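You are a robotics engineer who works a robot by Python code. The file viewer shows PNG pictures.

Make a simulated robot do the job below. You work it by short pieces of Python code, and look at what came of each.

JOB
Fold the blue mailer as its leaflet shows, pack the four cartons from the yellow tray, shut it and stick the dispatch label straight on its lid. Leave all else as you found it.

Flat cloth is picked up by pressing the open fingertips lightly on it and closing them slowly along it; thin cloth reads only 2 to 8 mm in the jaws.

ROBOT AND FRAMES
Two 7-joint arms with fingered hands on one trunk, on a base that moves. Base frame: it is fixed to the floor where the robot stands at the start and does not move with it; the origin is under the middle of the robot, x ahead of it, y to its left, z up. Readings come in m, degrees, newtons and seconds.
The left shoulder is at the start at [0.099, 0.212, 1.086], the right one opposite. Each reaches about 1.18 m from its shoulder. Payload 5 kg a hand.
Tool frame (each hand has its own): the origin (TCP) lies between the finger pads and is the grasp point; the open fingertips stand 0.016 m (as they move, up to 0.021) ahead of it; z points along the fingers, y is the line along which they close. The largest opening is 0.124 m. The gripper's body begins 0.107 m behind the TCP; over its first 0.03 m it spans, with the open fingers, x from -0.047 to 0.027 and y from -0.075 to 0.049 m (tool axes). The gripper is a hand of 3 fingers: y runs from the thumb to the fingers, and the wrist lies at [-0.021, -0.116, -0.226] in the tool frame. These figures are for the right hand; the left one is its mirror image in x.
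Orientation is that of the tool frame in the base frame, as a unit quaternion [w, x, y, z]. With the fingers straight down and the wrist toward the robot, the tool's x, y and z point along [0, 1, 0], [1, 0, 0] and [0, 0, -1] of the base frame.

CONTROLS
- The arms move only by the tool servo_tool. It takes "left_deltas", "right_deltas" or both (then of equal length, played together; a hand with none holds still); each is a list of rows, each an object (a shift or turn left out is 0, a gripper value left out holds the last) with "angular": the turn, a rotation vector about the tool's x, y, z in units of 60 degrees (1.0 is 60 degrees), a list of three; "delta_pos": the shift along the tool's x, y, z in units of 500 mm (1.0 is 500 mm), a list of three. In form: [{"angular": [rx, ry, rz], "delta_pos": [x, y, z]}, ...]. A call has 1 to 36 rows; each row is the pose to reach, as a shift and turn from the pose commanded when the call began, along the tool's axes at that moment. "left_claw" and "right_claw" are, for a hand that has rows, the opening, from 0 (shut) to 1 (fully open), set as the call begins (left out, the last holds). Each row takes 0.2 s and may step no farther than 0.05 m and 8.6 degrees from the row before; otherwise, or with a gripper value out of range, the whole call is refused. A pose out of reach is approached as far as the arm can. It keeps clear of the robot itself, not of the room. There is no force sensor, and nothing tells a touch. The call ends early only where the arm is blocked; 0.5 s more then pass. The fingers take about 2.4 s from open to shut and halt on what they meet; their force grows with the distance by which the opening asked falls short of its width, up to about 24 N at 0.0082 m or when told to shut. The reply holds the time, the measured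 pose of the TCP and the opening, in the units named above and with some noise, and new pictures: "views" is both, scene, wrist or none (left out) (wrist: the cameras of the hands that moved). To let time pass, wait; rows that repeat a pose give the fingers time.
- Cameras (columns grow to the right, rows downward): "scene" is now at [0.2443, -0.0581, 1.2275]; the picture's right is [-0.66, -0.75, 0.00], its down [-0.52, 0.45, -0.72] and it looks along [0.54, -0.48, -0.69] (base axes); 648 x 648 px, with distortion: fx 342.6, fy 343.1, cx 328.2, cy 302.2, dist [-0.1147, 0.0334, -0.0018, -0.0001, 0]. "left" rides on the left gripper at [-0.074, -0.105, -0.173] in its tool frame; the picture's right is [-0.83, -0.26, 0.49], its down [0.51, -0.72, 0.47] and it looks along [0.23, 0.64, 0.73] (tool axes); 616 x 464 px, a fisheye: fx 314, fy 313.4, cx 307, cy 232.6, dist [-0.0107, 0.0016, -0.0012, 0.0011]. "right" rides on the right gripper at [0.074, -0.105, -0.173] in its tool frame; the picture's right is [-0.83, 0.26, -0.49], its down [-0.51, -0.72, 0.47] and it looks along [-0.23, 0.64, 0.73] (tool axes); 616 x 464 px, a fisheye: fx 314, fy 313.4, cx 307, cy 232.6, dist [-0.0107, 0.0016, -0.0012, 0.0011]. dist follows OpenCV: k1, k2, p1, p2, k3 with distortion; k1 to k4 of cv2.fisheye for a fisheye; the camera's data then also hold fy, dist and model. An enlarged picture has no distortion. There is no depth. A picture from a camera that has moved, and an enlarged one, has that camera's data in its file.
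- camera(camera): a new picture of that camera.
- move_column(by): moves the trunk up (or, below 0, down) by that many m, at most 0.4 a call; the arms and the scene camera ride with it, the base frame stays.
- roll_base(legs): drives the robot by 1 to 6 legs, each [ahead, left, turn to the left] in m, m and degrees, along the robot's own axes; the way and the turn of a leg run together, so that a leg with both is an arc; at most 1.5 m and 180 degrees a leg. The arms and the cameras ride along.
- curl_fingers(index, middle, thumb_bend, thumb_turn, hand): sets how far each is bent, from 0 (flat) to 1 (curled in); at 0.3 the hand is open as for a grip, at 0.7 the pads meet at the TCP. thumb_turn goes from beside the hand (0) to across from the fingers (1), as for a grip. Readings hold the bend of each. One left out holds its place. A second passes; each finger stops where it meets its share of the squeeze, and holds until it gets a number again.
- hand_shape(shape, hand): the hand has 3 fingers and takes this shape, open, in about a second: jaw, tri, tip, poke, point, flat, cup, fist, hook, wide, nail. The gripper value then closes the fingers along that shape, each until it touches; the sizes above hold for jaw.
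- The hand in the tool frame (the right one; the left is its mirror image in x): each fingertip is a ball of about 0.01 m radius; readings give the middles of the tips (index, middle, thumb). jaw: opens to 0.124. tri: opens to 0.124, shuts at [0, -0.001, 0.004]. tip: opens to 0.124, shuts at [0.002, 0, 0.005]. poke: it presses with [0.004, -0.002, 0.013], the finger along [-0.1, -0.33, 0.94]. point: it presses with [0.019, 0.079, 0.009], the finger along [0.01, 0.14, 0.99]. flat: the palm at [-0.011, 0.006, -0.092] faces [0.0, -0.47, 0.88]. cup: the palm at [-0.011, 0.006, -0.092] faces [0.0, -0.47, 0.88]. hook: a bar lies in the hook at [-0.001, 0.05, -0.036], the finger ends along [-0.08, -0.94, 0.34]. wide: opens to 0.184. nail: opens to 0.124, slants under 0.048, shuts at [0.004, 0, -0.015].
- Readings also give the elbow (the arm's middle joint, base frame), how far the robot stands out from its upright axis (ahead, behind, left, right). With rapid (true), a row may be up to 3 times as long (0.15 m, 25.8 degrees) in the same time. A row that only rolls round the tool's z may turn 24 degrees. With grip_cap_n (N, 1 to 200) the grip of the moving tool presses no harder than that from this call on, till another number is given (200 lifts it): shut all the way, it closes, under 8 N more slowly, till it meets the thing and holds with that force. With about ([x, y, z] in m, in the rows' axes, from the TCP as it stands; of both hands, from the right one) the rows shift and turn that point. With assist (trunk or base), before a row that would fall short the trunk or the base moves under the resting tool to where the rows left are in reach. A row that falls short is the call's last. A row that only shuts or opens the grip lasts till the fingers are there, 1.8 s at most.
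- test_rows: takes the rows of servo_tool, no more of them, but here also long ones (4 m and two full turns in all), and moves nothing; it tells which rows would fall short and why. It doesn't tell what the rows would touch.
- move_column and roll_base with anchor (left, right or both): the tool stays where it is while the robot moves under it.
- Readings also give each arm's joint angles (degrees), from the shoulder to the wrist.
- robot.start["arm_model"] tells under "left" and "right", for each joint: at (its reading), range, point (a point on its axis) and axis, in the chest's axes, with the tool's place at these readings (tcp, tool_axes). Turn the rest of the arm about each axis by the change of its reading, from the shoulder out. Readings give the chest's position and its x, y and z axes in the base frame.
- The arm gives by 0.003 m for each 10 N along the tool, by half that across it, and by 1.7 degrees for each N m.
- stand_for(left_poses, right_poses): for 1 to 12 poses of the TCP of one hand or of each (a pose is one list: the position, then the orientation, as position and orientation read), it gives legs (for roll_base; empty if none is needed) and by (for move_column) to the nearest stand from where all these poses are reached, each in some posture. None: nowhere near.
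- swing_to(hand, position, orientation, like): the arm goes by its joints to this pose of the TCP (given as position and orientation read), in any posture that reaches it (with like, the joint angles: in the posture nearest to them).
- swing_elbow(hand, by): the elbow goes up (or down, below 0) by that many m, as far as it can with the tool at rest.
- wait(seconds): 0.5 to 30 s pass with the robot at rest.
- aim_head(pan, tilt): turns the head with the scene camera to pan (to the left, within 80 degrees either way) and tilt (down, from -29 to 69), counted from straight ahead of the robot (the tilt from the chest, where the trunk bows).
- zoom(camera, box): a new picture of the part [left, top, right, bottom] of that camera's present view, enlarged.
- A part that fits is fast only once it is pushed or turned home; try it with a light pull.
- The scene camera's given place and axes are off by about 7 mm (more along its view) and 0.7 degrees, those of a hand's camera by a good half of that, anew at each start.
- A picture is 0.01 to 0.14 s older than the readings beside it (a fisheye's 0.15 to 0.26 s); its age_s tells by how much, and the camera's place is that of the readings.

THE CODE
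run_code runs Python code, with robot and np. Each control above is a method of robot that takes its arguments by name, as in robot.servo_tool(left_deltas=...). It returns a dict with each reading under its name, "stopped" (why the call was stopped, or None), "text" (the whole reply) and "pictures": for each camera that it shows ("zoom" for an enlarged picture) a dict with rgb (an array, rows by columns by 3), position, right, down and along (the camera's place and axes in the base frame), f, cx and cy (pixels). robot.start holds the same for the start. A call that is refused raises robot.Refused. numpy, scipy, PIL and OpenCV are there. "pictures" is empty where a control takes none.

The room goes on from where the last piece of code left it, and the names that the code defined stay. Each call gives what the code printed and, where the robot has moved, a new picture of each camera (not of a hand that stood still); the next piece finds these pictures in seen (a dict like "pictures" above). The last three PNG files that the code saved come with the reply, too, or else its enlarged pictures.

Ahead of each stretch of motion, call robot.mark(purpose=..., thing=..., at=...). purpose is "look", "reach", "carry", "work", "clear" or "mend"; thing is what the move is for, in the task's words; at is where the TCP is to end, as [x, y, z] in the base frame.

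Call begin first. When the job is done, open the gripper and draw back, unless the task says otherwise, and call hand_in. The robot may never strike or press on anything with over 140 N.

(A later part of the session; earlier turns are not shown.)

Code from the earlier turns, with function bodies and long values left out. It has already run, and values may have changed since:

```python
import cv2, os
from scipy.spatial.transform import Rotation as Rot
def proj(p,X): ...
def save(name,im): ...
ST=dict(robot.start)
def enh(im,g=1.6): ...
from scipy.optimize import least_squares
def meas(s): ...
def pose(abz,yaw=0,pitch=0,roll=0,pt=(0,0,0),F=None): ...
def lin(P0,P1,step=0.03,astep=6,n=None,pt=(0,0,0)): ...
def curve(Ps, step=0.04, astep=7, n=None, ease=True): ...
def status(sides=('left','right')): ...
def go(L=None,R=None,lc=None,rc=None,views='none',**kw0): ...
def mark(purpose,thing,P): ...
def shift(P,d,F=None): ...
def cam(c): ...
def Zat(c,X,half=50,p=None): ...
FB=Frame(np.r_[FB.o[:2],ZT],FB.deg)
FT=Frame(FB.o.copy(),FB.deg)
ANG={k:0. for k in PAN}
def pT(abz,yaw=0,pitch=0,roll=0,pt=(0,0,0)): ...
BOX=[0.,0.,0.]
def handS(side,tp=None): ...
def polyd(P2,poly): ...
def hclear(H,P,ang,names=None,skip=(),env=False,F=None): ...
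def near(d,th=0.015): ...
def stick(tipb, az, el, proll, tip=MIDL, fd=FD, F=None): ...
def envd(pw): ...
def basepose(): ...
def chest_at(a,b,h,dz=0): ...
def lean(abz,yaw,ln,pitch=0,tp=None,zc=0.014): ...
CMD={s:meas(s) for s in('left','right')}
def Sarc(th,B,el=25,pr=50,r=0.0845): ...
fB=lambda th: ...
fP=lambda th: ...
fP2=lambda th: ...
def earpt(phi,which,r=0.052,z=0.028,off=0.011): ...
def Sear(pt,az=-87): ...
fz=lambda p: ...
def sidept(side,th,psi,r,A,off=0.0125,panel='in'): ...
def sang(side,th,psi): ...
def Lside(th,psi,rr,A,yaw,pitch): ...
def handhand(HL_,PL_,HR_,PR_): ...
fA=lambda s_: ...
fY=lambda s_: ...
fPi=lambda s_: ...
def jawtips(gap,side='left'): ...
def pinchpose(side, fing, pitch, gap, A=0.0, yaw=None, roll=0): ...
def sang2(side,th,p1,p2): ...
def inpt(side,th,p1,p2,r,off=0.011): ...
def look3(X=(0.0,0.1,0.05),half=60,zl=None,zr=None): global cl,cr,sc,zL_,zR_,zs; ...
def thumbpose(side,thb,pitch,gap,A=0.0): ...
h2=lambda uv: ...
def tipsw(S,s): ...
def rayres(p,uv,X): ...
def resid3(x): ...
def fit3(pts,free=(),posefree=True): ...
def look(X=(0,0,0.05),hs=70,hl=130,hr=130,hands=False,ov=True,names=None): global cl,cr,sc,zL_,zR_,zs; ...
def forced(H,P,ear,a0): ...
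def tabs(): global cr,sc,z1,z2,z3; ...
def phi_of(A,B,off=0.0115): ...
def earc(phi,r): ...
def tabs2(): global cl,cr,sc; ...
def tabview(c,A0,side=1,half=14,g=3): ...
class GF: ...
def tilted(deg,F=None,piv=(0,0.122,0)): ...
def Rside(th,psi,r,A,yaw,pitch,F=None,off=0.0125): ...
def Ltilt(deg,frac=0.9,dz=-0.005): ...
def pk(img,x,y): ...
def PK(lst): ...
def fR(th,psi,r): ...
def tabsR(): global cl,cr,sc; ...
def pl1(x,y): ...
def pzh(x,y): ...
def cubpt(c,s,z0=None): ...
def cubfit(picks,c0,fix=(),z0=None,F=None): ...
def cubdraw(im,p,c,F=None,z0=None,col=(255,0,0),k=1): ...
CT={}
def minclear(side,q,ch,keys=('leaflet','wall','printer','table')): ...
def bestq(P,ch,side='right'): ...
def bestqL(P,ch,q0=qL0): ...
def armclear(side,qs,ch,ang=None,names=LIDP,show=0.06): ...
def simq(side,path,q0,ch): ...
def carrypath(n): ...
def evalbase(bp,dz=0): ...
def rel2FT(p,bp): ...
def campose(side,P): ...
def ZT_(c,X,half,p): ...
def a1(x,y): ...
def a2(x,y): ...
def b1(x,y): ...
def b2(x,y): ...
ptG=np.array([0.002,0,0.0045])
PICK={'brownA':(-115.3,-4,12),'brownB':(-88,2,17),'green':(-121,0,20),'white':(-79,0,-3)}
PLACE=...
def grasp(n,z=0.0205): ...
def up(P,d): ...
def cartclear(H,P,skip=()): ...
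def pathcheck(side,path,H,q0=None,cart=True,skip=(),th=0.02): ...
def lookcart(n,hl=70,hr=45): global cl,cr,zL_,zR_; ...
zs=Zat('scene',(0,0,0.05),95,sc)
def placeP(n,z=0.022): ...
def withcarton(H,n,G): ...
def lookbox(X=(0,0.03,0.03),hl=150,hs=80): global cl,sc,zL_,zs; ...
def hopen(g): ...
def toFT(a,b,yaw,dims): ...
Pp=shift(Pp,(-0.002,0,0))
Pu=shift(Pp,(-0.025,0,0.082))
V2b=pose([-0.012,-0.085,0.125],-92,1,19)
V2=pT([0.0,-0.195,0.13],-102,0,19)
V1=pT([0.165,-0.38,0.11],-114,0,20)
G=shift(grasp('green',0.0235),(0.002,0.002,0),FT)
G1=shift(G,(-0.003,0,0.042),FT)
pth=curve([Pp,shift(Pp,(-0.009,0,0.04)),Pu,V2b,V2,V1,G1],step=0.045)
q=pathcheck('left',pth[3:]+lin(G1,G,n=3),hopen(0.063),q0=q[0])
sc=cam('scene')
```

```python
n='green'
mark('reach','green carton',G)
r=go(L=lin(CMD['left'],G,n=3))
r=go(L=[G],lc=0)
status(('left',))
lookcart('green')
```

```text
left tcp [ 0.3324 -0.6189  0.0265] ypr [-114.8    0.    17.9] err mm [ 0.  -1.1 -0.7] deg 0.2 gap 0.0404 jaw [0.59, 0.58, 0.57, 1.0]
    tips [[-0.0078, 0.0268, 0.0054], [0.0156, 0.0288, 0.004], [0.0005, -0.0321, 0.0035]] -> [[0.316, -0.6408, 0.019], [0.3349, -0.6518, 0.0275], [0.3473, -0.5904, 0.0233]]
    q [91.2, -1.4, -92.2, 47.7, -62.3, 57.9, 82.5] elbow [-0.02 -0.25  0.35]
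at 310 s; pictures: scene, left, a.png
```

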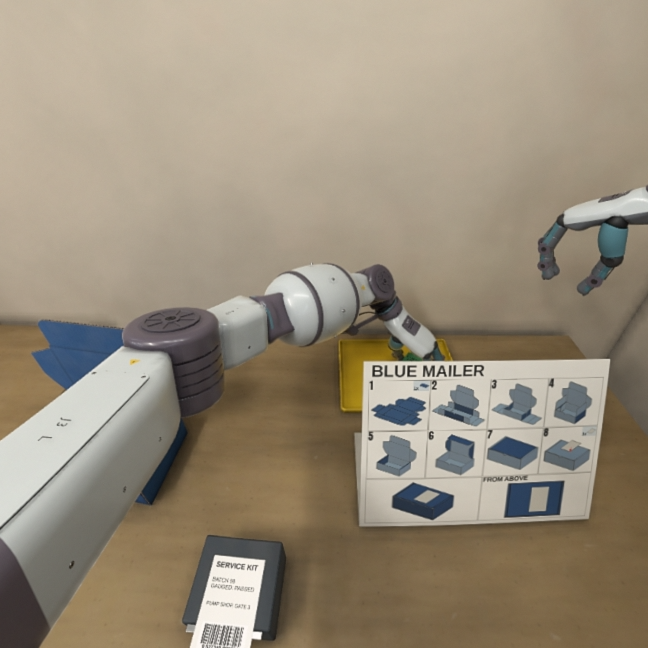

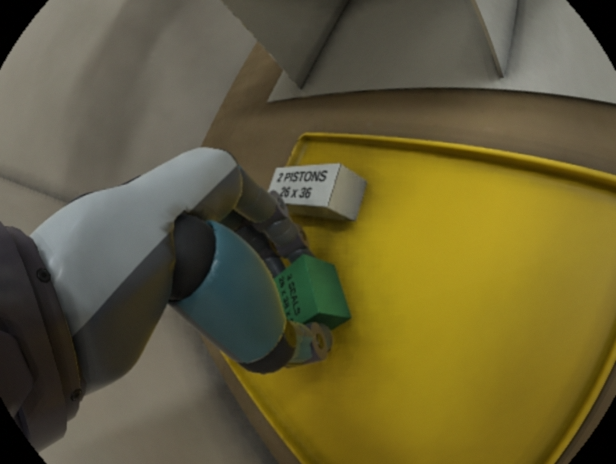

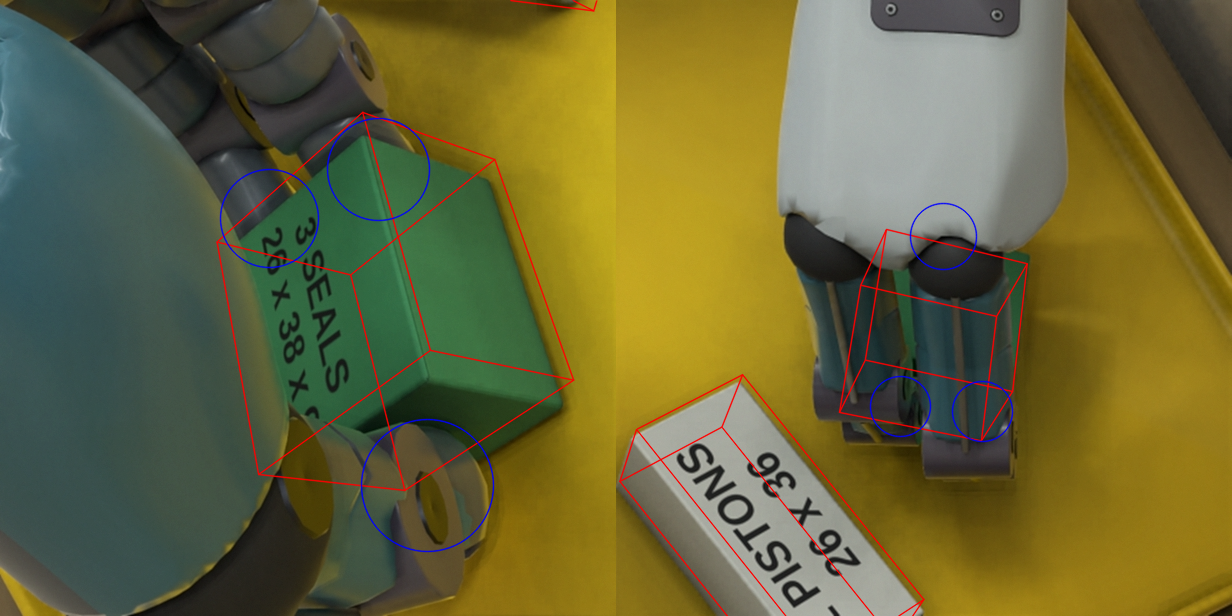

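```python
n='green'
PLACE['green']=((0.007,-0.022),(-90,0,18))
PL=placeP(n,z=0.0245)
U=up(G,0.04)
V1=pT([0.165,-0.38,0.115],-112,0,18); V2=pT([0,-0.19,0.135],-102,0,18); V2b=pose([-0.012,-0.09,0.128],-91,0,18)
V3=placeP(n,z=0.112)
path=curve([CMD['left'],U,V1,V2,V2b,V3],step=0.04)
H=withcarton(handS('left'),n,G)
q=pathcheck('left',path,H,skip=(n,))
dn=lin(V3,PL,n=4)
q2=pathcheck('left',dn,H,q0=q[-1],skip=(n,))
print(FB.l(G[0]),FB.l(PL[0]),FB.l(V3[0]))
print(ANG)
```

```text
22 rows ik 0.0 qend [ 102.   80. -102.  108.  -57.   53.   82.] |q6|min 39.0 
  hand {} 
  arm {'tuck': (0.041, 'flange', 15), 'leaflet': (0.034, 'back', 8)}
4 rows ik 0.0 qend [  96.   76. -105.  103.  -55.   46.   75.] |q6|min 46.0 
  hand {'base': (0.001, 'carton', 3), 'spR': (0.0199, 'mid1', 3), 'inR': (0.0198, 'mid1', 3), 'table': (0.004, 'carton', 3), 'inB': (0.0031, 'carton', 2)} 
  arm {}
[ 0.3324 -0.6179  0.0272] [ 0.0037 -0.022   0.0282] [ 0.0037 -0.022   0.1157]
{'base': 0.0, 'front': np.float64(87.81085360601905), 'back': np.float64(90.89760137350461), 'lid': np.float64(0.11793191493251624), 'tuck': 0.0, 'feL': 90, 'beL': 90, 'outL': 88.5, 'spL': 87, 'inL': 93, 'duL': 0, 'feR': 90, 'beR': 90, 'outR': 88.5, 'spR': 88, 'inR': 92, 'duR': 0.0}
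at 310 s; pictures: none, as the robot has not moved
```

```python
mark('carry','green carton',PL)
r=go(L=path)
status(('left',))
lookbox((0.01,-0.02,0.05),hl=150,hs=70)
```

```text
left tcp [ 0.0033 -0.0228  0.1166] ypr [-90.1  -0.1  17.7] err mm [-0.4 -0.8  0.9] deg 0.4 gap 0.0393 jaw [0.59, 0.58, 0.57, 1.0]
    tips [[-0.0078, 0.0268, 0.0054], [0.0148, 0.0291, 0.0047], [0.0005, -0.0321, 0.0035]] -> [[-0.0026, -0.0496, 0.109], [0.0188, -0.0519, 0.1166], [0.0049, 0.0093, 0.1135]]
    q [101.0, 79.6, -101.4, 107.2, -57.0, 53.2, 82.2] elbow [-0.46  0.18  0.46]
at 315 s; pictures: scene, left, a.png
```

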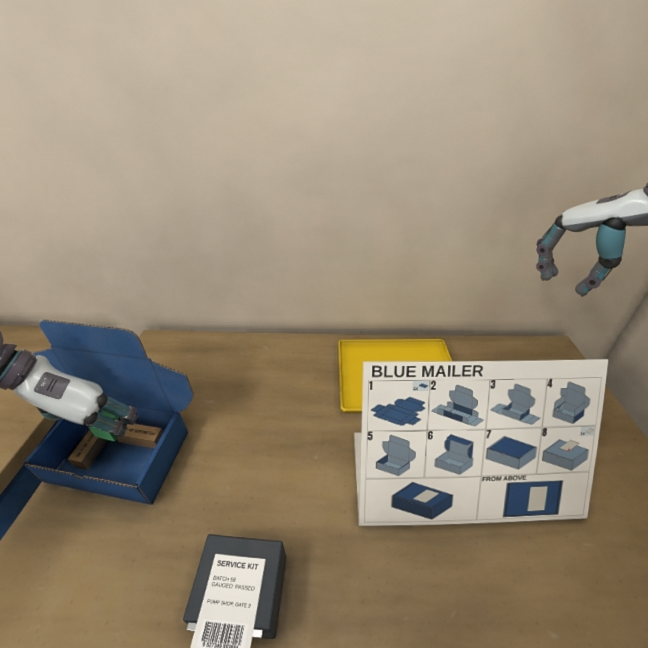

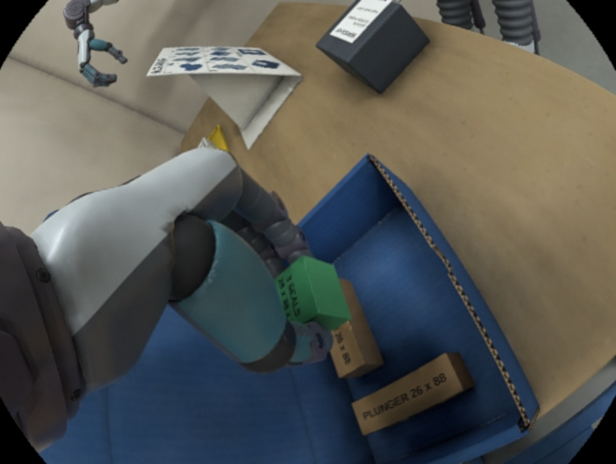

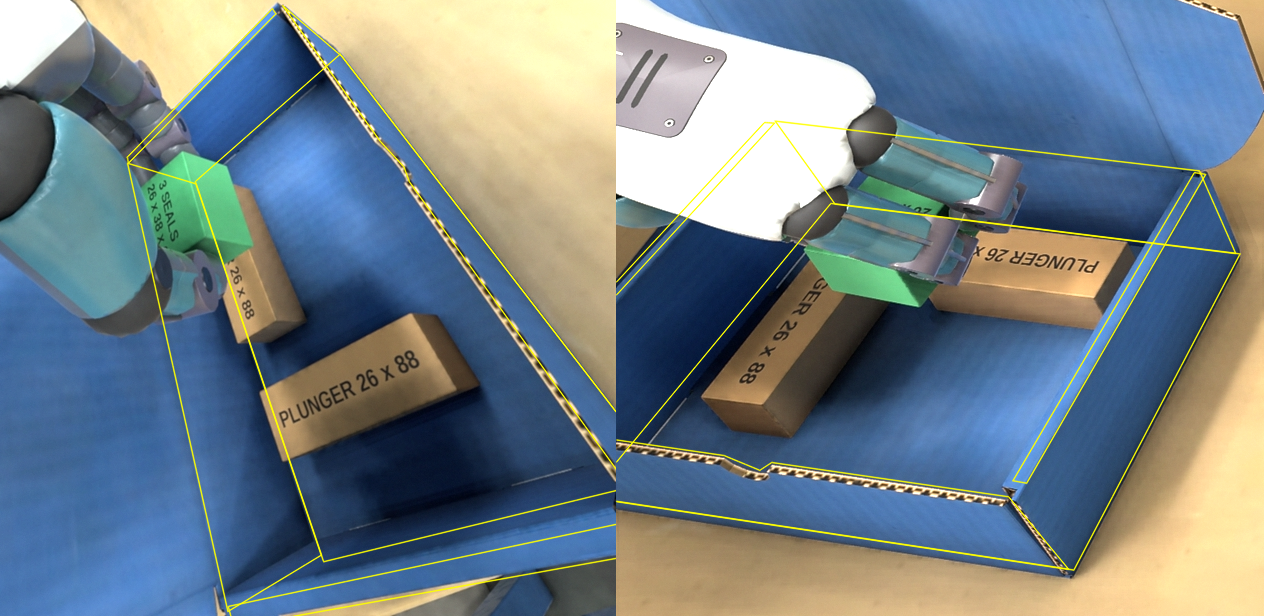

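```python
def ctbox(a,b,yaw,dims):
    p=FT.l(FB.w([a,b,0])); return np.array([p[0],p[1],yaw+BOX[2],*dims])
print(BOX)
# carried carton corners in tool frame
ct=CT['green']; 
Pm=meas('left')
def drawpts(im,z,W,col):
    uv=[proj(z,w) for w in W]
    for i in range(8):
        for j in range(i+1,8):
            if bin(i^j).count('1')==1: cv2.line(im,tuple(np.round(uv[i]).astype(int)),tuple(np.round(uv[j]).astype(int)),col,1,cv2.LINE_AA)
Ct=np.array([(FT.w(cubpt(ct,(sx,sy,sz)))-G[0])@G[1] for sx in(-1,1) for sy in(-1,1) for sz in(0,1)])
ims=[]
for z in(zL_,zs):
    im=np.ascontiguousarray(enh(z['rgb'],1.5))
    for k in('inA','inB'): cubdraw(im,z,CT[k])
    drawpts(im,z,Ct@Pm[1].T+Pm[0],(255,255,0)); drawpts(im,z,Ct@PL[1].T+PL[0],(0,255,255)); ims.append(im[:616])
save('a.png',np.hstack(ims)); print(FB.l(Ct@PL[1].T+PL[0]).round(4))
```

```text
[np.float64(-0.02079708890235329), np.float64(0.14352457014715705), np.float64(-5.976852554165892)]
Traceback (most recent call last):
  File "code182", line 17, in <module>
    drawpts(im,z,Ct@Pm[1].T+Pm[0],(255,255,0)); drawpts(im,z,Ct@PL[1].T+PL[0],(0,255,255)); ims.append(im[:616])
    ~~~~~~~^^^^^^^^^^^^^^^^^^^^^^^^^^^^^^^^^^^
  File "code182", line 11, in drawpts
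    if bin(i^j).count('1')==1: cv2.line(im,tuple(np.round(uv[i]).astype(int)),tuple(np.round(uv[j]).astype(int)),col,1,cv2.LINE_AA)
                               ~~~~~~~~^^^^^^^^^^^^^^^^^^^^^^^^^^^^^^^^^^^^^^^^^^^^^^^^^^^^^^^^^^^^^^^^^^^^^^^^^^^^^^^^^^^^^^^^^^^^
cv2.error: OpenCV(4.12.0) :-1: error: (-5:Bad argument) in function 'line'
> Overload resolution failed:
>  - Can't parse 'pt1'. Expected sequence length 2, got 1
>  - Can't parse 'pt1'. Expected sequence length 2, got 1
at 315 s; pictures: none, as the robot has not moved
```

```python
def drawpts(im,z,W,col):
    uv=np.array(proj(z,np.array(W))).reshape(-1,2)
    for i in range(8):
        for j in range(i+1,8):
            if bin(i^j).count('1')==1: cv2.line(im,tuple(int(round(v)) for v in uv[i]),tuple(int(round(v)) for v in uv[j]),col,1,cv2.LINE_AA)
ims=[]
for z in(zL_,zs):
    im=np.ascontiguousarray(enh(z['rgb'],1.5))
    for k in('inA','inB'): cubdraw(im,z,CT[k])
    drawpts(im,z,Ct@Pm[1].T+Pm[0],(255,255,0)); drawpts(im,z,Ct@PL[1].T+PL[0],(0,255,255)); ims.append(im[:616])
save('a.png',np.hstack(ims)); print(FB.l(Ct@PL[1].T+PL[0]).round(4))
```

```text
[[-0.0157 -0.0463  0.004 ]
 [-0.0157 -0.0463  0.0375]
 [-0.0137 -0.0013  0.004 ]
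 [-0.0137 -0.0013  0.0375]
 [ 0.0264 -0.0482  0.004 ]
 [ 0.0264 -0.0482  0.0375]
 [ 0.0284 -0.0032  0.004 ]
 [ 0.0284 -0.0032  0.0375]]
at 315 s; pictures: a.png
```

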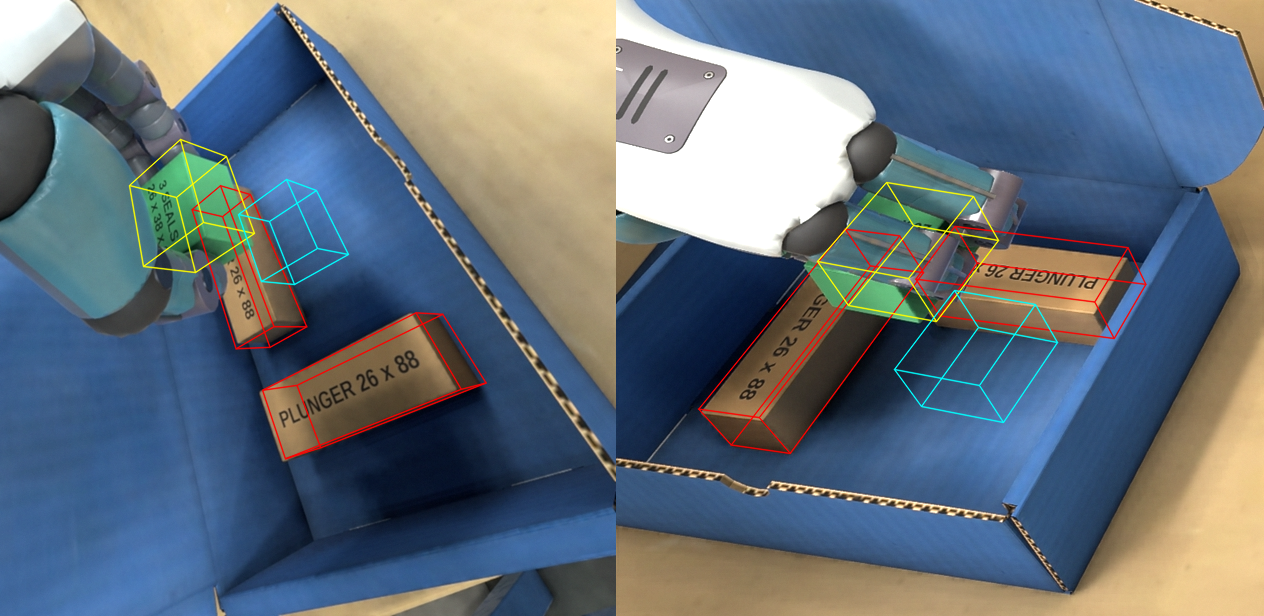

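```python
PLACE['green']=((0.007,-0.022),(-90,0,18))
PL=placeP('green',z=0.0215)
mark('carry','green carton',PL)
r=go(L=curve([CMD['left'],PL],step=0.03,n=4))
status(('left',))
mark('clear','green carton',up(PL,0.09))
r=go(L=[PL],lc=0.058/0.124)
status(('left',))
lookbox((0.01,-0.02,0.02),hl=110,hs=60)
```

```text
left tcp [ 0.0041 -0.023   0.0309] ypr [-89.9  -0.1  17.9] err mm [ 0.4 -1.   5.7] deg 0.2 gap 0.0393 jaw [0.6, 0.59, 0.57, 1.0]
    tips [[-0.0079, 0.0262, 0.0048], [0.0145, 0.0282, 0.0045], [0.0005, -0.0321, 0.0035]] -> [[-0.0019, -0.0492, 0.0239], [0.0193, -0.0511, 0.031], [0.0056, 0.0091, 0.0278]]
    q [94.9, 76.1, -105.0, 102.7, -54.9, 46.0, 74.7] elbow [-0.44  0.18  0.44]
left tcp [ 0.0035 -0.0215  0.0256] ypr [-90.1  -0.   17.8] err mm [-0.2  0.5  0.4] deg 0.2 gap 0.0589 jaw [0.51, 0.5, 0.51, 1.0]
    tips [[-0.0085, 0.0394, 0.0046], [0.0155, 0.0401, 0.0044], [0.0004, -0.0398, 0.0031]] -> [[-0.0033, -0.0608, 0.0186], [0.0195, -0.0616, 0.0261], [0.0049, 0.0183, 0.0228]]
    q [94.6, 75.9, -105.0, 102.5, -54.9, 45.7, 74.4] elbow [-0.43  0.18  0.44]
at 317 s; pictures: scene, left, a.png
```

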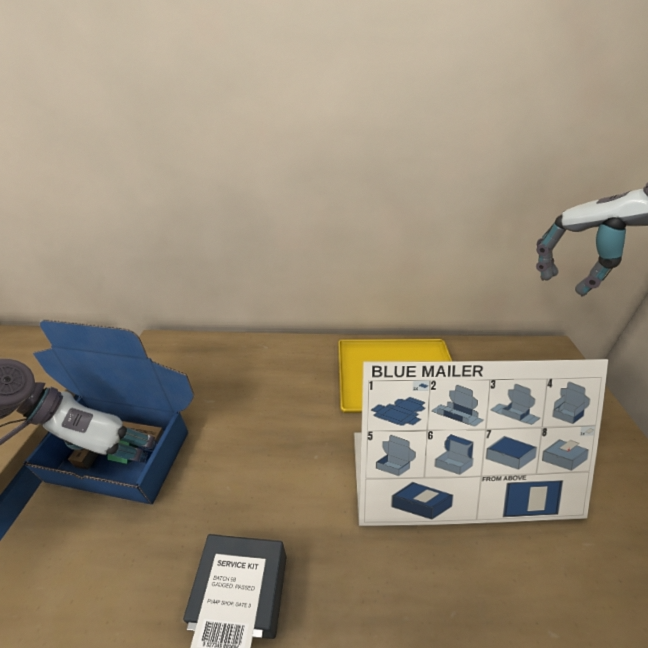

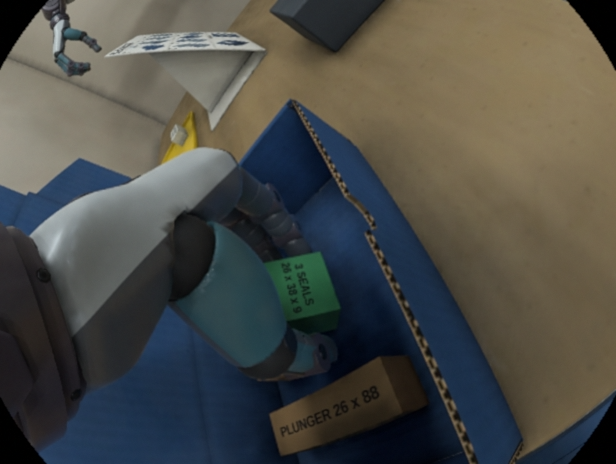

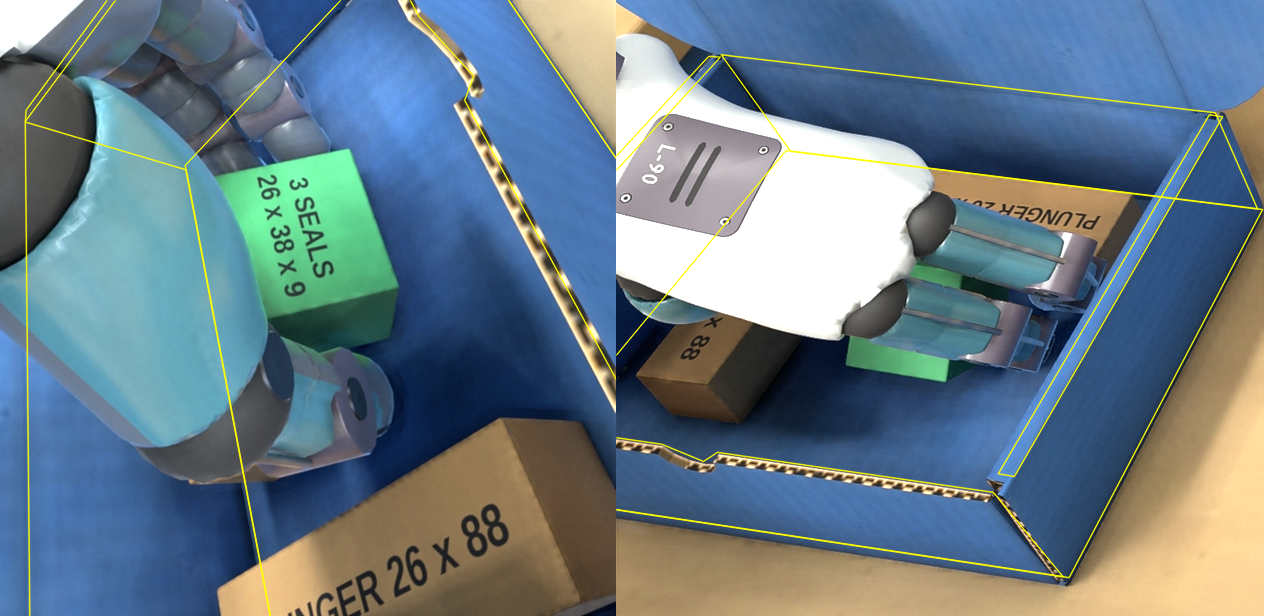

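```python
cl=cam('left'); sc=cam('scene'); cr=cam('right')
zL_=Zat('left',(0.007,-0.022,0.025),70,cl); zs=Zat('scene',(0.007,-0.022,0.02),28,sc)
ims=[]
for z in(zL_,zs):
    im=np.ascontiguousarray(enh(z['rgb'],1.6))
    for k in('inA','inB'): cubdraw(im,z,CT[k])
    drawpts(im,z,Ct@PL[1].T+PL[0],(0,255,255)); ims.append(im[:616])
save('a.png',np.hstack(ims)); save('b.png',cr['rgb'])
```

```text
at 317 s; pictures: a.png, b.png
```

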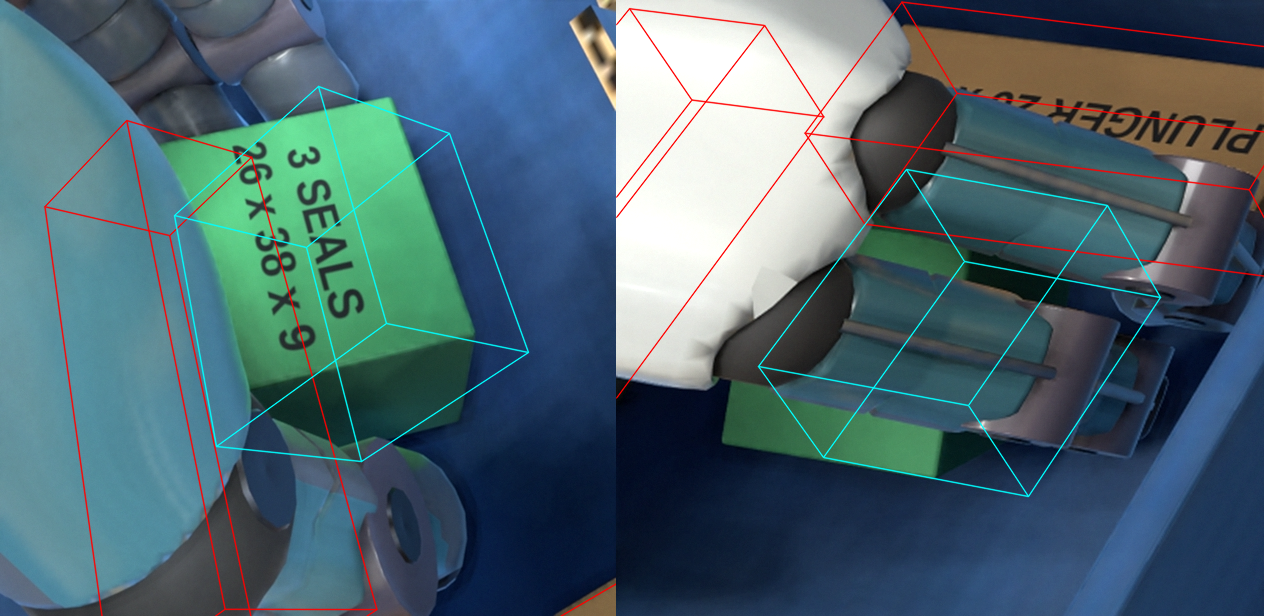

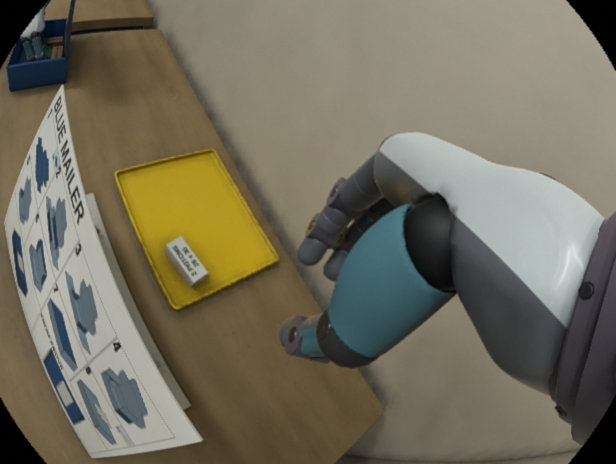

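```python
def cpts(x,s,dm): 
    R=Rot.from_rotvec(x[3:6]).as_matrix(); return FB.w(x[:3]+R@(np.array(s)*dm/2))
def linedist(z,P,Q,uv):
    a,b=np.array(proj(z,np.array([P,Q]))).reshape(2,2); d=(b-a)/np.linalg.norm(b-a); return float(d[0]*(uv[1]-a[1])-d[1]*(uv[0]-a[0]))
def res(x):
    dm=x[6:9]; r=[]
    for z,s,uv in[(zL_,(-1,-1,1),(392,97)),(zL_,(-1,1,1),(472,335)),(zL_,(-1,1,-1),(458,422)),(zs,(-1,1,1),(106,442)),(zs,(-1,-1,1),(321,477))]:
        w=1 if z is zL_ else 0.15
        r+=list(w*(np.array(proj(z,cpts(x,s,dm)[None])).reshape(2)-uv))
    for s1,s2,uv in[((-1,1,1),(1,1,1),(250,390)),((-1,-1,1),(1,-1,1),(165,142)),((-1,1,-1),(1,1,-1),(350,443))]:
        r.append(linedist(zL_,cpts(x,s1,dm),cpts(x,s2,dm),uv))
    r+=list((dm-[0.044,0.043,0.0335])*3000); return r
o=least_squares(res,[0.005,-0.02,0.03,0,-0.6,0,0.044,0.043,0.0335]); x=o.x
print(x[:3],np.degrees(x[3:6]),x[6:],np.round(o.fun,1))
W=np.array([cpts(x,(sx,sy,sz),x[6:9]) for sx in(-1,1) for sy in(-1,1) for sz in(-1,1)]); print(FB.l(W).round(4))
ims=[]
for z in(zL_,zs):
    im=np.ascontiguousarray(enh(z['rgb'],1.6)); drawpts(im,z,W,(0,255,255)); ims.append(im[:616])
save('a.png',np.hstack(ims))
```

```text
[ 0.0041 -0.0192  0.0315] [ -2.63   -47.4576  -2.7651] [0.044  0.0441 0.0336] [ 1.  -0.5  0.4  0.6 -1.5 -2.8 -0.3 -2.5 -2.4 -1.8 -1.6  1.7  2.4  0.   3.3  0.2]
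[[ 0.0003 -0.0417  0.0045]
 [-0.0244 -0.0397  0.0271]
 [ 0.0029  0.0023  0.0035]
 [-0.0217  0.0043  0.0262]
 [ 0.03   -0.0428  0.0369]
 [ 0.0053 -0.0408  0.0596]
 [ 0.0327  0.0012  0.0359]
 [ 0.008   0.0032  0.0586]]
at 317 s; pictures: a.png
```

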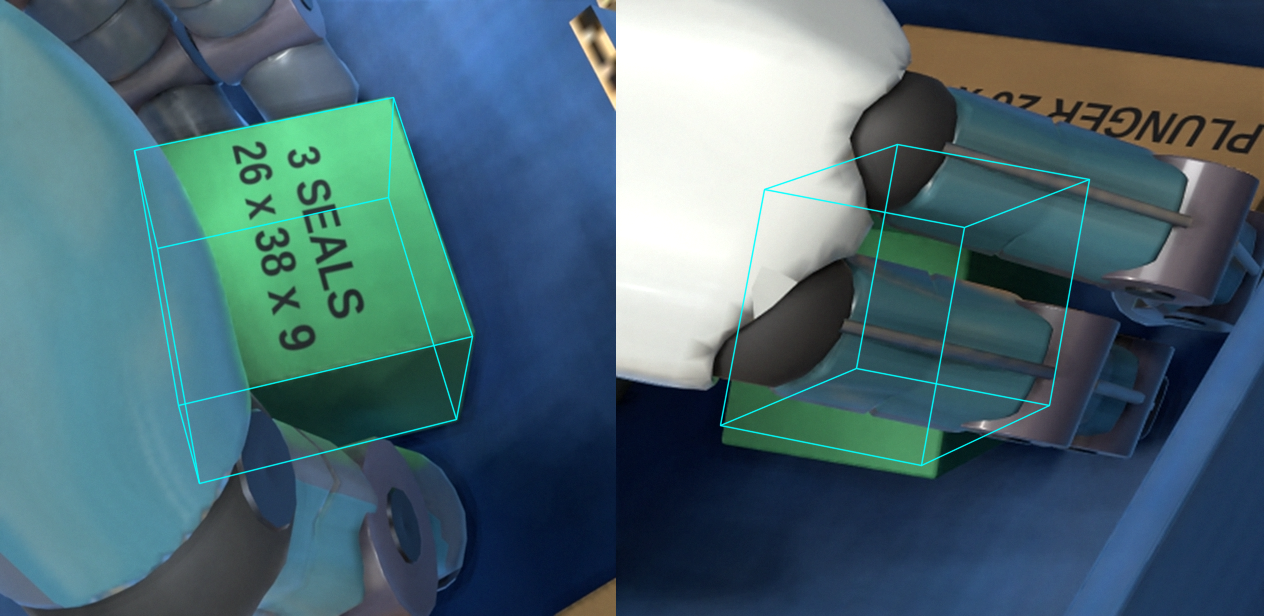

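```python
C0=np.array([0.0041,-0.0192,0.0315])
P1=shift(CMD['left'],(-0.002,0.001,0.0085))
ptC=(FB.w(C0)-P1[0])@P1[1]; print(ptC)
P1b=pose([-0.004,-0.020,0.0330],-90,0,14,pt=ptC)
P2=pose([-0.0093,-0.021,0.0285],-90,0,-2,pt=ptC)
P3=pose([0.000,-0.021,0.0205],-90,0,-6,pt=ptC)
Hh=handS('left',jawtips(0.042,'left'))
CT.pop('green',None)
for P in(P1,P1b,P2,P3):
    d=hclear(Hh,P,ANG,env=True); d.update(cartclear(Hh,P)); print(FB.l(P[0]).round(4),near(d,0.03))
Hh=handS('left',jawtips(0.06,'left'))
for P in(P3,shift(P3,(0,0,0.05)),shift(P3,(-0.01,0,0.1))):
    d=hclear(Hh,P,ANG,env=True); d.update(cartclear(Hh,P)); print(FB.l(P[0]).round(4),near(d,0.03))
q=pathcheck('left',[P1,P1b]+lin(P1b,P2)+[P3],Hh)
```

```text
[ 0.0016 -0.0018  0.0028]
[ 0.0017 -0.021   0.0337] {'base': (0.0139, 'idxT'), 'feR': (0.0281, 'mid1'), 'beR': (0.0279, 'mid1'), 'outR': (0.0267, 'mid1'), 'spR': (0.0207, 'mid1'), 'inR': (0.0207, 'mid1'), 'table': (0.0169, 'idxT'), 'inA': (0.0219, 'thb2'), 'inB': (0.0049, 'midT')}
[-0.0062 -0.0218  0.0353] {'base': (0.016, 'idxT'), 'feR': (0.0271, 'mid1'), 'beR': (0.0283, 'mid1'), 'outR': (0.0261, 'mid1'), 'spR': (0.0201, 'mid1'), 'inR': (0.0201, 'mid1'), 'table': (0.019, 'idxT'), 'inA': (0.0231, 'thb2'), 'inB': (0.0129, 'midT')}
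[-0.0108 -0.0228  0.0313] {'base': (0.0131, 'midT'), 'lid': (-0.0004, 'wrist'), 'tuck': (-0.0069, 'wrist'), 'duL': (0.005, 'wrist'), 'feR': (0.0251, 'mid1'), 'beR': (0.0239, 'mid1'), 'outR': (0.0246, 'mid1'), 'spR': (0.0187, 'mid1'), 'inR': (0.0186, 'mid1'), 'table': (0.0161, 'midT'), 'inA': (0.0231, 'thb2'), 'inB': (0.0185, 'midT')}
[-0.0013 -0.0228  0.0234] {'base': (0.0042, 'midT'), 'lid': (-0.0276, 'wrist'), 'tuck': (-0.0319, 'wrist'), 'duL': (-0.0205, 'wrist'), 'feR': (0.0286, 'mid1'), 'beR': (0.0203, 'mid1'), 'outR': (0.0244, 'mid1'), 'spR': (0.0204, 'mid1'), 'inR': (0.0184, 'mid1'), 'table': (0.0072, 'midT'), 'inA': (0.0212, 'thb2'), 'inB': (0.0084, 'mid1')}
[-0.0013 -0.0228  0.0234] {'base': (0.0042, 'midT'), 'lid': (-0.0276, 'wrist'), 'tuck': (-0.0319, 'wrist'), 'duL': (-0.0205, 'wrist'), 'feR': (0.0258, 'mid1'), 'beR': (0.0161, 'mid1'), 'outR': (0.02, 'mid1'), 'spR': (0.0153, 'mid1'), 'inR': (0.014, 'mid1'), 'table': (0.0072, 'midT'), 'inA': (0.0141, 'thb2'), 'inB': (0.0087, 'mid2')}
[-0.0013 -0.0228  0.0734] {'lid': (0.0015, 'flange'), 'tuck': (-0.0327, 'wrist'), 'duL': (0.0184, 'wrist'), 'spR': (0.0253, 'mid2'), 'inR': (0.0253, 'mid2'), 'inB': (0.0265, 'midT')}
[-0.0113 -0.0228  0.1234] {'tuck': (0.0004, 'wrist')}
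6 rows ik 0.0001 qend [  98.   66. -108.   91.  -53.   66.   89.] |q6|min 46.0 
  hand {'base': (0.0042, 'midT', 5), 'lid': (-0.0276, 'wrist', 5), 'tuck': (-0.0319, 'wrist', 5), 'duL': (-0.0205, 'wrist', 5), 'beR': (0.0161, 'mid1', 5), 'spR': (0.0142, 'mid1', 4), 'inR': (0.014, 'mid1', 5), 'table': (0.0072, 'midT', 5), 'inA': (0.014, 'thb2', 0), 'inB': (0.0049, 'midT', 0)} 
  arm {'lid': (-0.032, 'arm0.00', 5), 'tuck': (-0.036, 'arm0.00', 5), 'duL': (-0.025, 'arm0.00', 5), 'back': (0.04, 'back', 5)}
at 317 s; pictures: none, as the robot has not moved
```

```python
ptC=np.array([0.002,0.0,0.004])
Hh=handS('left',jawtips(0.042,'left')); Ho=handS('left')
for r0 in(30,36,42):
    P1=pose(C0+[0,-0.001,0],-90,0,r0,pt=ptC); d=hclear(Ho,P1,ANG,env=True); d.update(cartclear(Ho,P1)); print(r0,near(d,0.02))
    pathcheck('left',lin(CMD['left'],P1),Ho)
for r1 in(2,4,6):
    P3=pose([0.0,-0.021,0.0205],-90,0,r1,pt=ptC); d=hclear(Ho,P3,ANG,env=True); d.update(cartclear(Ho,P3)); print(r1,near(d,0.02))
```

```text
30 {'base': (0.0132, 'idxT'), 'spR': (0.0168, 'mid1'), 'inR': (0.0168, 'mid1'), 'table': (0.0162, 'idxT'), 'inA': (0.0134, 'thb2'), 'inB': (0.0071, 'midT')}
2 rows ik 0.0 qend [  91.   81. -103.  107.  -51.   36.   62.] |q6|min 36.0 
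  hand {'base': (0.0094, 'idxT', 0), 'spR': (0.0154, 'mid1', 0), 'inR': (0.0154, 'mid1', 0), 'table': (0.0124, 'idxT', 0), 'inA': (0.0129, 'thb2', 0), 'inB': (0.005, 'midT', 0)} 
  arm {}
36 {'base': (0.0123, 'idxT'), 'front': (0.0176, 'idx0'), 'spR': (0.0165, 'mid1'), 'inR': (0.0165, 'mid1'), 'table': (0.0153, 'idxT'), 'inA': (0.013, 'thb2'), 'inB': (0.008, 'midT')}
3 rows ik 0.0001 qend [  88.   83. -102.  109.  -46.   31.   52.] |q6|min 31.0 
  hand {'base': (0.0078, 'idxT', 0), 'front': (0.0176, 'idx0', 2), 'spR': (0.015, 'mid1', 0), 'inR': (0.015, 'mid1', 0), 'table': (0.0108, 'idxT', 0), 'inA': (0.0126, 'thb2', 0), 'inB': (0.0045, 'midT', 0)} 
  arm {}
42 {'base': (0.0115, 'idxT'), 'front': (0.0077, 'idx0'), 'feR': (0.0194, 'mid1'), 'spR': (0.0163, 'mid1'), 'inR': (0.0163, 'mid1'), 'table': (0.0145, 'idxT'), 'inA': (0.0123, 'thb2'), 'inB': (0.0091, 'midT')}
4 rows ik 0.0001 qend [  85.   84. -101.  110.  -37.   26.   39.] |q6|min 26.0 
  hand {'base': (0.007, 'idxT', 0), 'front': (0.0077, 'idx0', 3), 'feR': (0.0194, 'mid1', 3), 'spR': (0.0149, 'mid1', 0), 'inR': (0.0148, 'mid1', 0), 'table': (0.01, 'idxT', 0), 'inA': (0.0123, 'thb2', 3), 'inB': (0.0043, 'midT', 0)} 
  arm {}
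2 {'base': (0.007, 'idxT'), 'lid': (0.0042, 'wrist'), 'tuck': (0.0003, 'wrist'), 'duL': (0.0083, 'wrist'), 'beR': (0.0189, 'mid1'), 'spR': (0.0157, 'mid1'), 'inR': (0.0153, 'mid1'), 'table': (0.01, 'idxT'), 'inA': (0.0116, 'thb2'), 'inB': (0.0095, 'midT')}
4 {'base': (0.0067, 'idxT'), 'lid': (0.0119, 'wrist'), 'tuck': (0.0083, 'wrist'), 'duL': (0.0157, 'wrist'), 'beR': (0.0193, 'mid1'), 'spR': (0.0157, 'mid1'), 'inR': (0.0153, 'mid1'), 'table': (0.0097, 'idxT'), 'inA': (0.0116, 'thb2'), 'inB': (0.0095, 'midT')}
6 {'base': (0.0063, 'idxT'), 'lid': (0.0197, 'wrist'), 'tuck': (0.0164, 'wrist'), 'beR': (0.0197, 'mid1'), 'spR': (0.0156, 'mid1'), 'inR': (0.0153, 'mid1'), 'table': (0.0093, 'idxT'), 'inA': (0.0115, 'thb2'), 'inB': (0.0095, 'midT')}
at 317 s; pictures: none, as the robot has not moved
```

```python
P1=pose(C0+[0,-0.0005,0],-90,0,36,pt=ptC)
P3=pose([0.001,-0.021,0.0205],-90,0,4,pt=ptC)
mark('mend','green carton',P3)
r=go(L=lin(CMD['left'],P1,n=3))
r=go(L=[P1],lc=0,grip_cap_n=8)
status(('left',))
cl=cam('left'); zL_=Zat('left',(0.004,-0.02,0.03),75,cl); im=np.ascontiguousarray(enh(zL_['rgb'],1.6)); drawpts(im,zL_,W,(0,255,255)); save('a.png',im)
```

```text
left tcp [ 0.0021 -0.0196  0.0346] ypr [-90.   -0.2  35.9] err mm [1.9 0.1 1. ] deg 0.2 gap 0.0409 jaw [0.57, 0.57, 0.56, 1.0]
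    tips [[-0.0077, 0.0293, 0.0051], [0.016, 0.0301, 0.0048], [0.0005, -0.0323, 0.0043]] -> [[-0.0012, -0.0489, 0.0258], [0.0178, -0.0497, 0.04], [0.005, 0.0127, 0.0315]]
    q [87.5, 82.6, -101.6, 108.7, -46.3, 30.8, 52.8] elbow [-0.49  0.18  0.44]
at 320 s; pictures: scene, left, a.png
```

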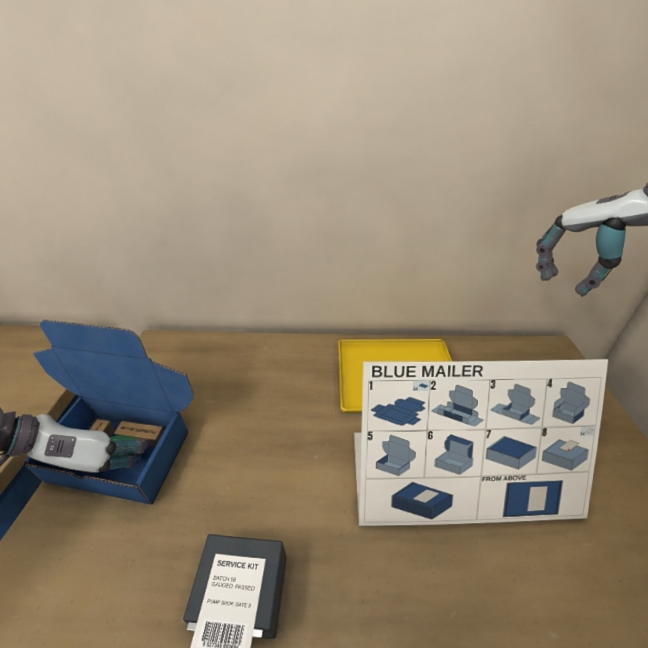

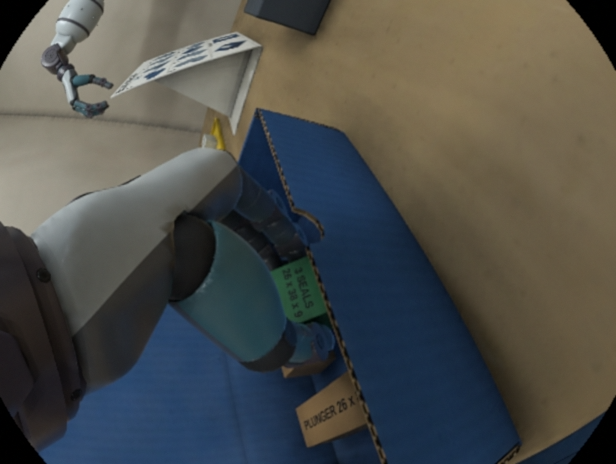

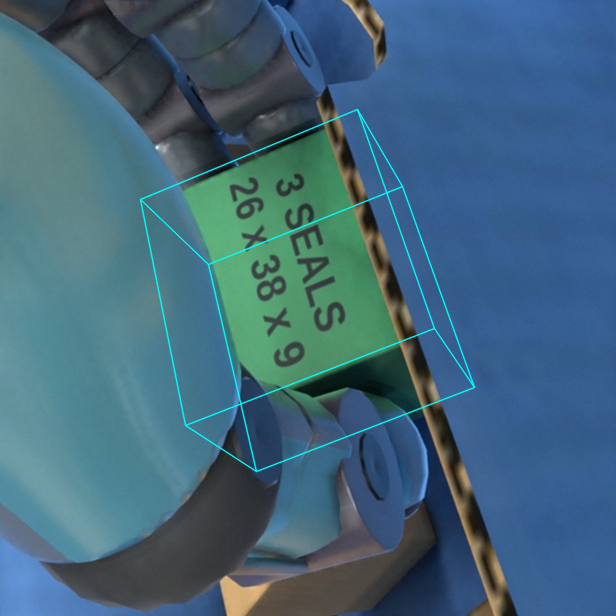

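```python
Pa=pose([-0.005,-0.020,0.0335],-90,0,31,pt=ptC)
Pb=pose([-0.0055,-0.020,0.0265],-90,0,6,pt=ptC)
P3=pose([-0.001,-0.020,0.0195],-90,0,4,pt=ptC)
r=go(L=[Pa]+lin(Pa,Pb,n=4)+lin(Pb,P3,n=2))
status(('left',))
lookbox((0.0,-0.02,0.02),hl=90,hs=50)
```

```text
left tcp [-0.0011 -0.0189  0.0257] ypr [-90.   -0.1   3.7] err mm [2.2 1.1 2.3] deg 0.3 gap 0.04 jaw [0.58, 0.57, 0.56, 1.0]
    tips [[-0.0082, 0.0279, 0.0048], [0.0159, 0.0295, 0.0047], [0.0014, -0.0332, 0.0036]] -> [[-0.009, -0.0468, 0.0203], [0.015, -0.0485, 0.022], [0.0006, 0.0143, 0.0223]]
    q [97.0, 70.8, -105.7, 96.7, -55.2, 58.3, 84.3] elbow [-0.39  0.17  0.44]
at 322 s; pictures: scene, left, a.png
```

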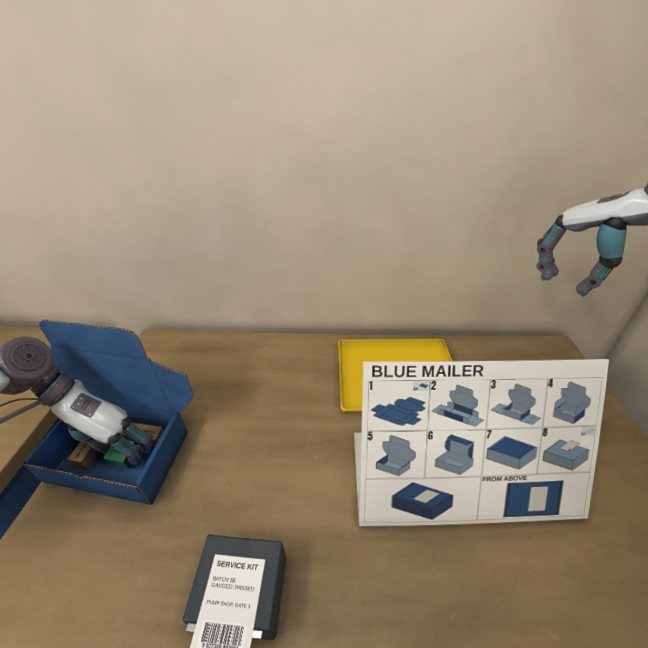

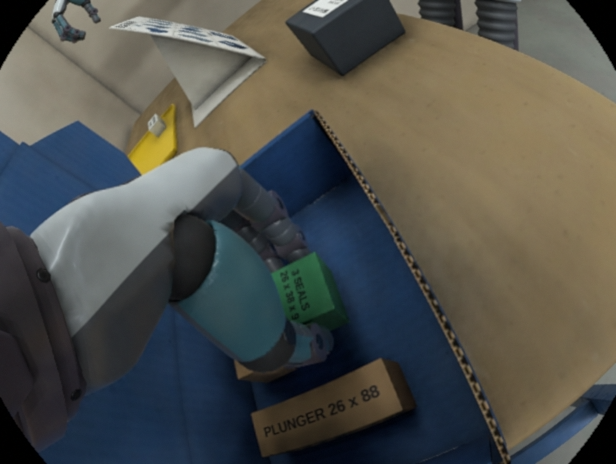

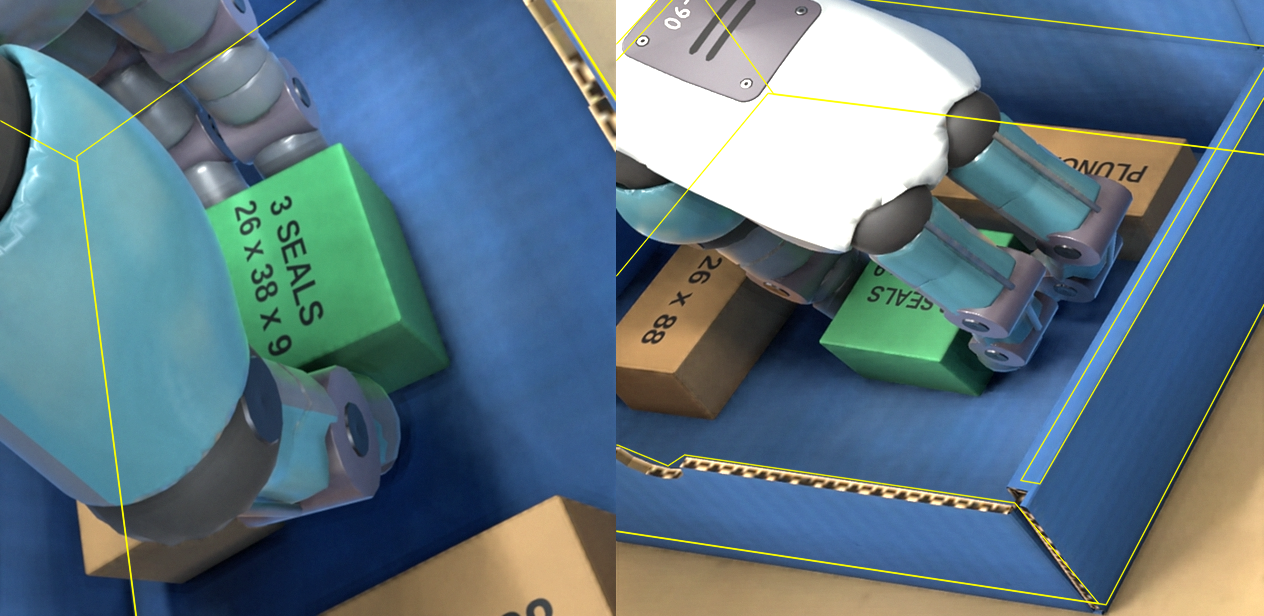

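```python
CT['inG']=ctbox(0.0,-0.019,0,(0.044,0.044,0.0336))
n='white'
G=grasp(n,z=0.022); G1=shift(G,(0,0,0.042),F=FT)
U=pose([-0.008,-0.022,0.105],-90,0,10,pt=ptC)
V2b=pose([-0.02,-0.10,0.135],-88,0,8); V2=pT([0.01,-0.21,0.135],-85,0,6); V1=pT([0.15,-0.40,0.115],-81,0,0)
p1=lin(CMD['left'],U,n=3)
p2=curve([U,V2b,V2,V1,G1],step=0.04)
q=pathcheck('left',p1,handS('left',jawtips(0.06,'left')))
q=pathcheck('left',p2+lin(G1,G,n=2),handS('left',jawtips(0.1,'left')),q0=q[-1])
```

```text
3 rows ik 0.0 qend [ 102.   78. -103.  105.  -57.   59.   87.] |q6|min 58.0 
  hand {'tuck': (0.0192, 'wrist', 0), 'inA': (0.0177, 'thbT', 0), 'inB': (0.0159, 'midT', 0), 'inG': (0.0096, 'thbT', 0)} 
  arm {'lid': (0.029, 'flange', 0), 'tuck': (0.015, 'arm0.00', 0), 'duL': (0.034, 'arm0.00', 0)}
24 rows ik 0.0 qend [  95.    0. -102.   64.  -74.   41.  149.] |q6|min 40.0 
  hand {'table': (0.0111, 'midT', 23), 'white': (0.0084, 'thb2', 23)} 
  arm {'lid': (0.049, 'heel', 4), 'tuck': (0.026, 'flange', 5), 'duR': (0.047, 'heel', 6), 'leaflet': (0.029, 'arm0.17', 23)}
at 322 s; pictures: none, as the robot has not moved
```

```python
print(q[::3].round(0)); print([j['range'] for j in robot.start['arm_model']['left']['joints']] if 'joints' in robot.start['arm_model']['left'] else robot.start['arm_model']['left'].keys())
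```

```text
[[ 103.   78. -103.  109.  -59.   58.   92.]
 [ 105.   74. -103.  116.  -64.   53.  107.]
 [ 106.   64. -105.  119.  -72.   46.  125.]
 [ 108.   51. -106.  118.  -83.   40.  146.]
 [ 107.   36. -105.  106.  -81.   40.  153.]
 [ 104.   23. -102.   89.  -76.   43.  150.]
 [ 101.   11. -102.   78.  -75.   43.  152.]
 [  98.    1. -101.   67.  -74.   43.  152.]]
dict_keys(['at', 'range', 'point', 'axis', 'slides', 'tcp', 'tool_axes'])
at 322 s; pictures: none, as the robot has not moved
```

```python
print(robot.start['arm_model']['left']['range'])
mark('clear','green carton',U)
r=go(L=[CMD['left']],lc=0.06/0.124,grip_cap_n=200)
r=go(L=p1[:2])
mark('reach','white carton',G)
p2=curve([CMD['left'],U,V2b,V2,V1,G1],step=0.04)
r=go(L=p2,lc=0.1/0.124)
status(('left',))
lookcart('white',hl=90,hr=50)
sc=cam('scene'); zs=Zat('scene',(0,0,0.03),75,sc); save('b.png',enh(zs['rgb'],1.5))
```

```text
[[-66.0, 170.0], [-23.0, 147.0], [-147.0, 147.0], [2.0, 144.0], [-164.0, 164.0], [-115.0, 115.0], [-172.0, 172.0]]
left tcp [ 0.2667 -0.6711  0.068 ] ypr [-73.4  -0.2  -3.1] err mm [ 0.6  0.3 -0.6] deg 0.4 gap 0.1015 jaw [0.38, 0.38, 0.37, 0.98]
    tips [[-0.0083, 0.0586, 0.0051], [0.0158, 0.0588, 0.0052], [0.0, -0.0613, 0.0041]] -> [[0.2753, -0.7297, 0.0632], [0.2984, -0.723, 0.0618], [0.249, -0.6124, 0.0641]]
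    q [98.4, 1.3, -101.0, 66.4, -73.8, 43.4, 151.6] elbow [-0.01 -0.22  0.4 ]
at 329 s; pictures: scene, left, a.png, b.png
```

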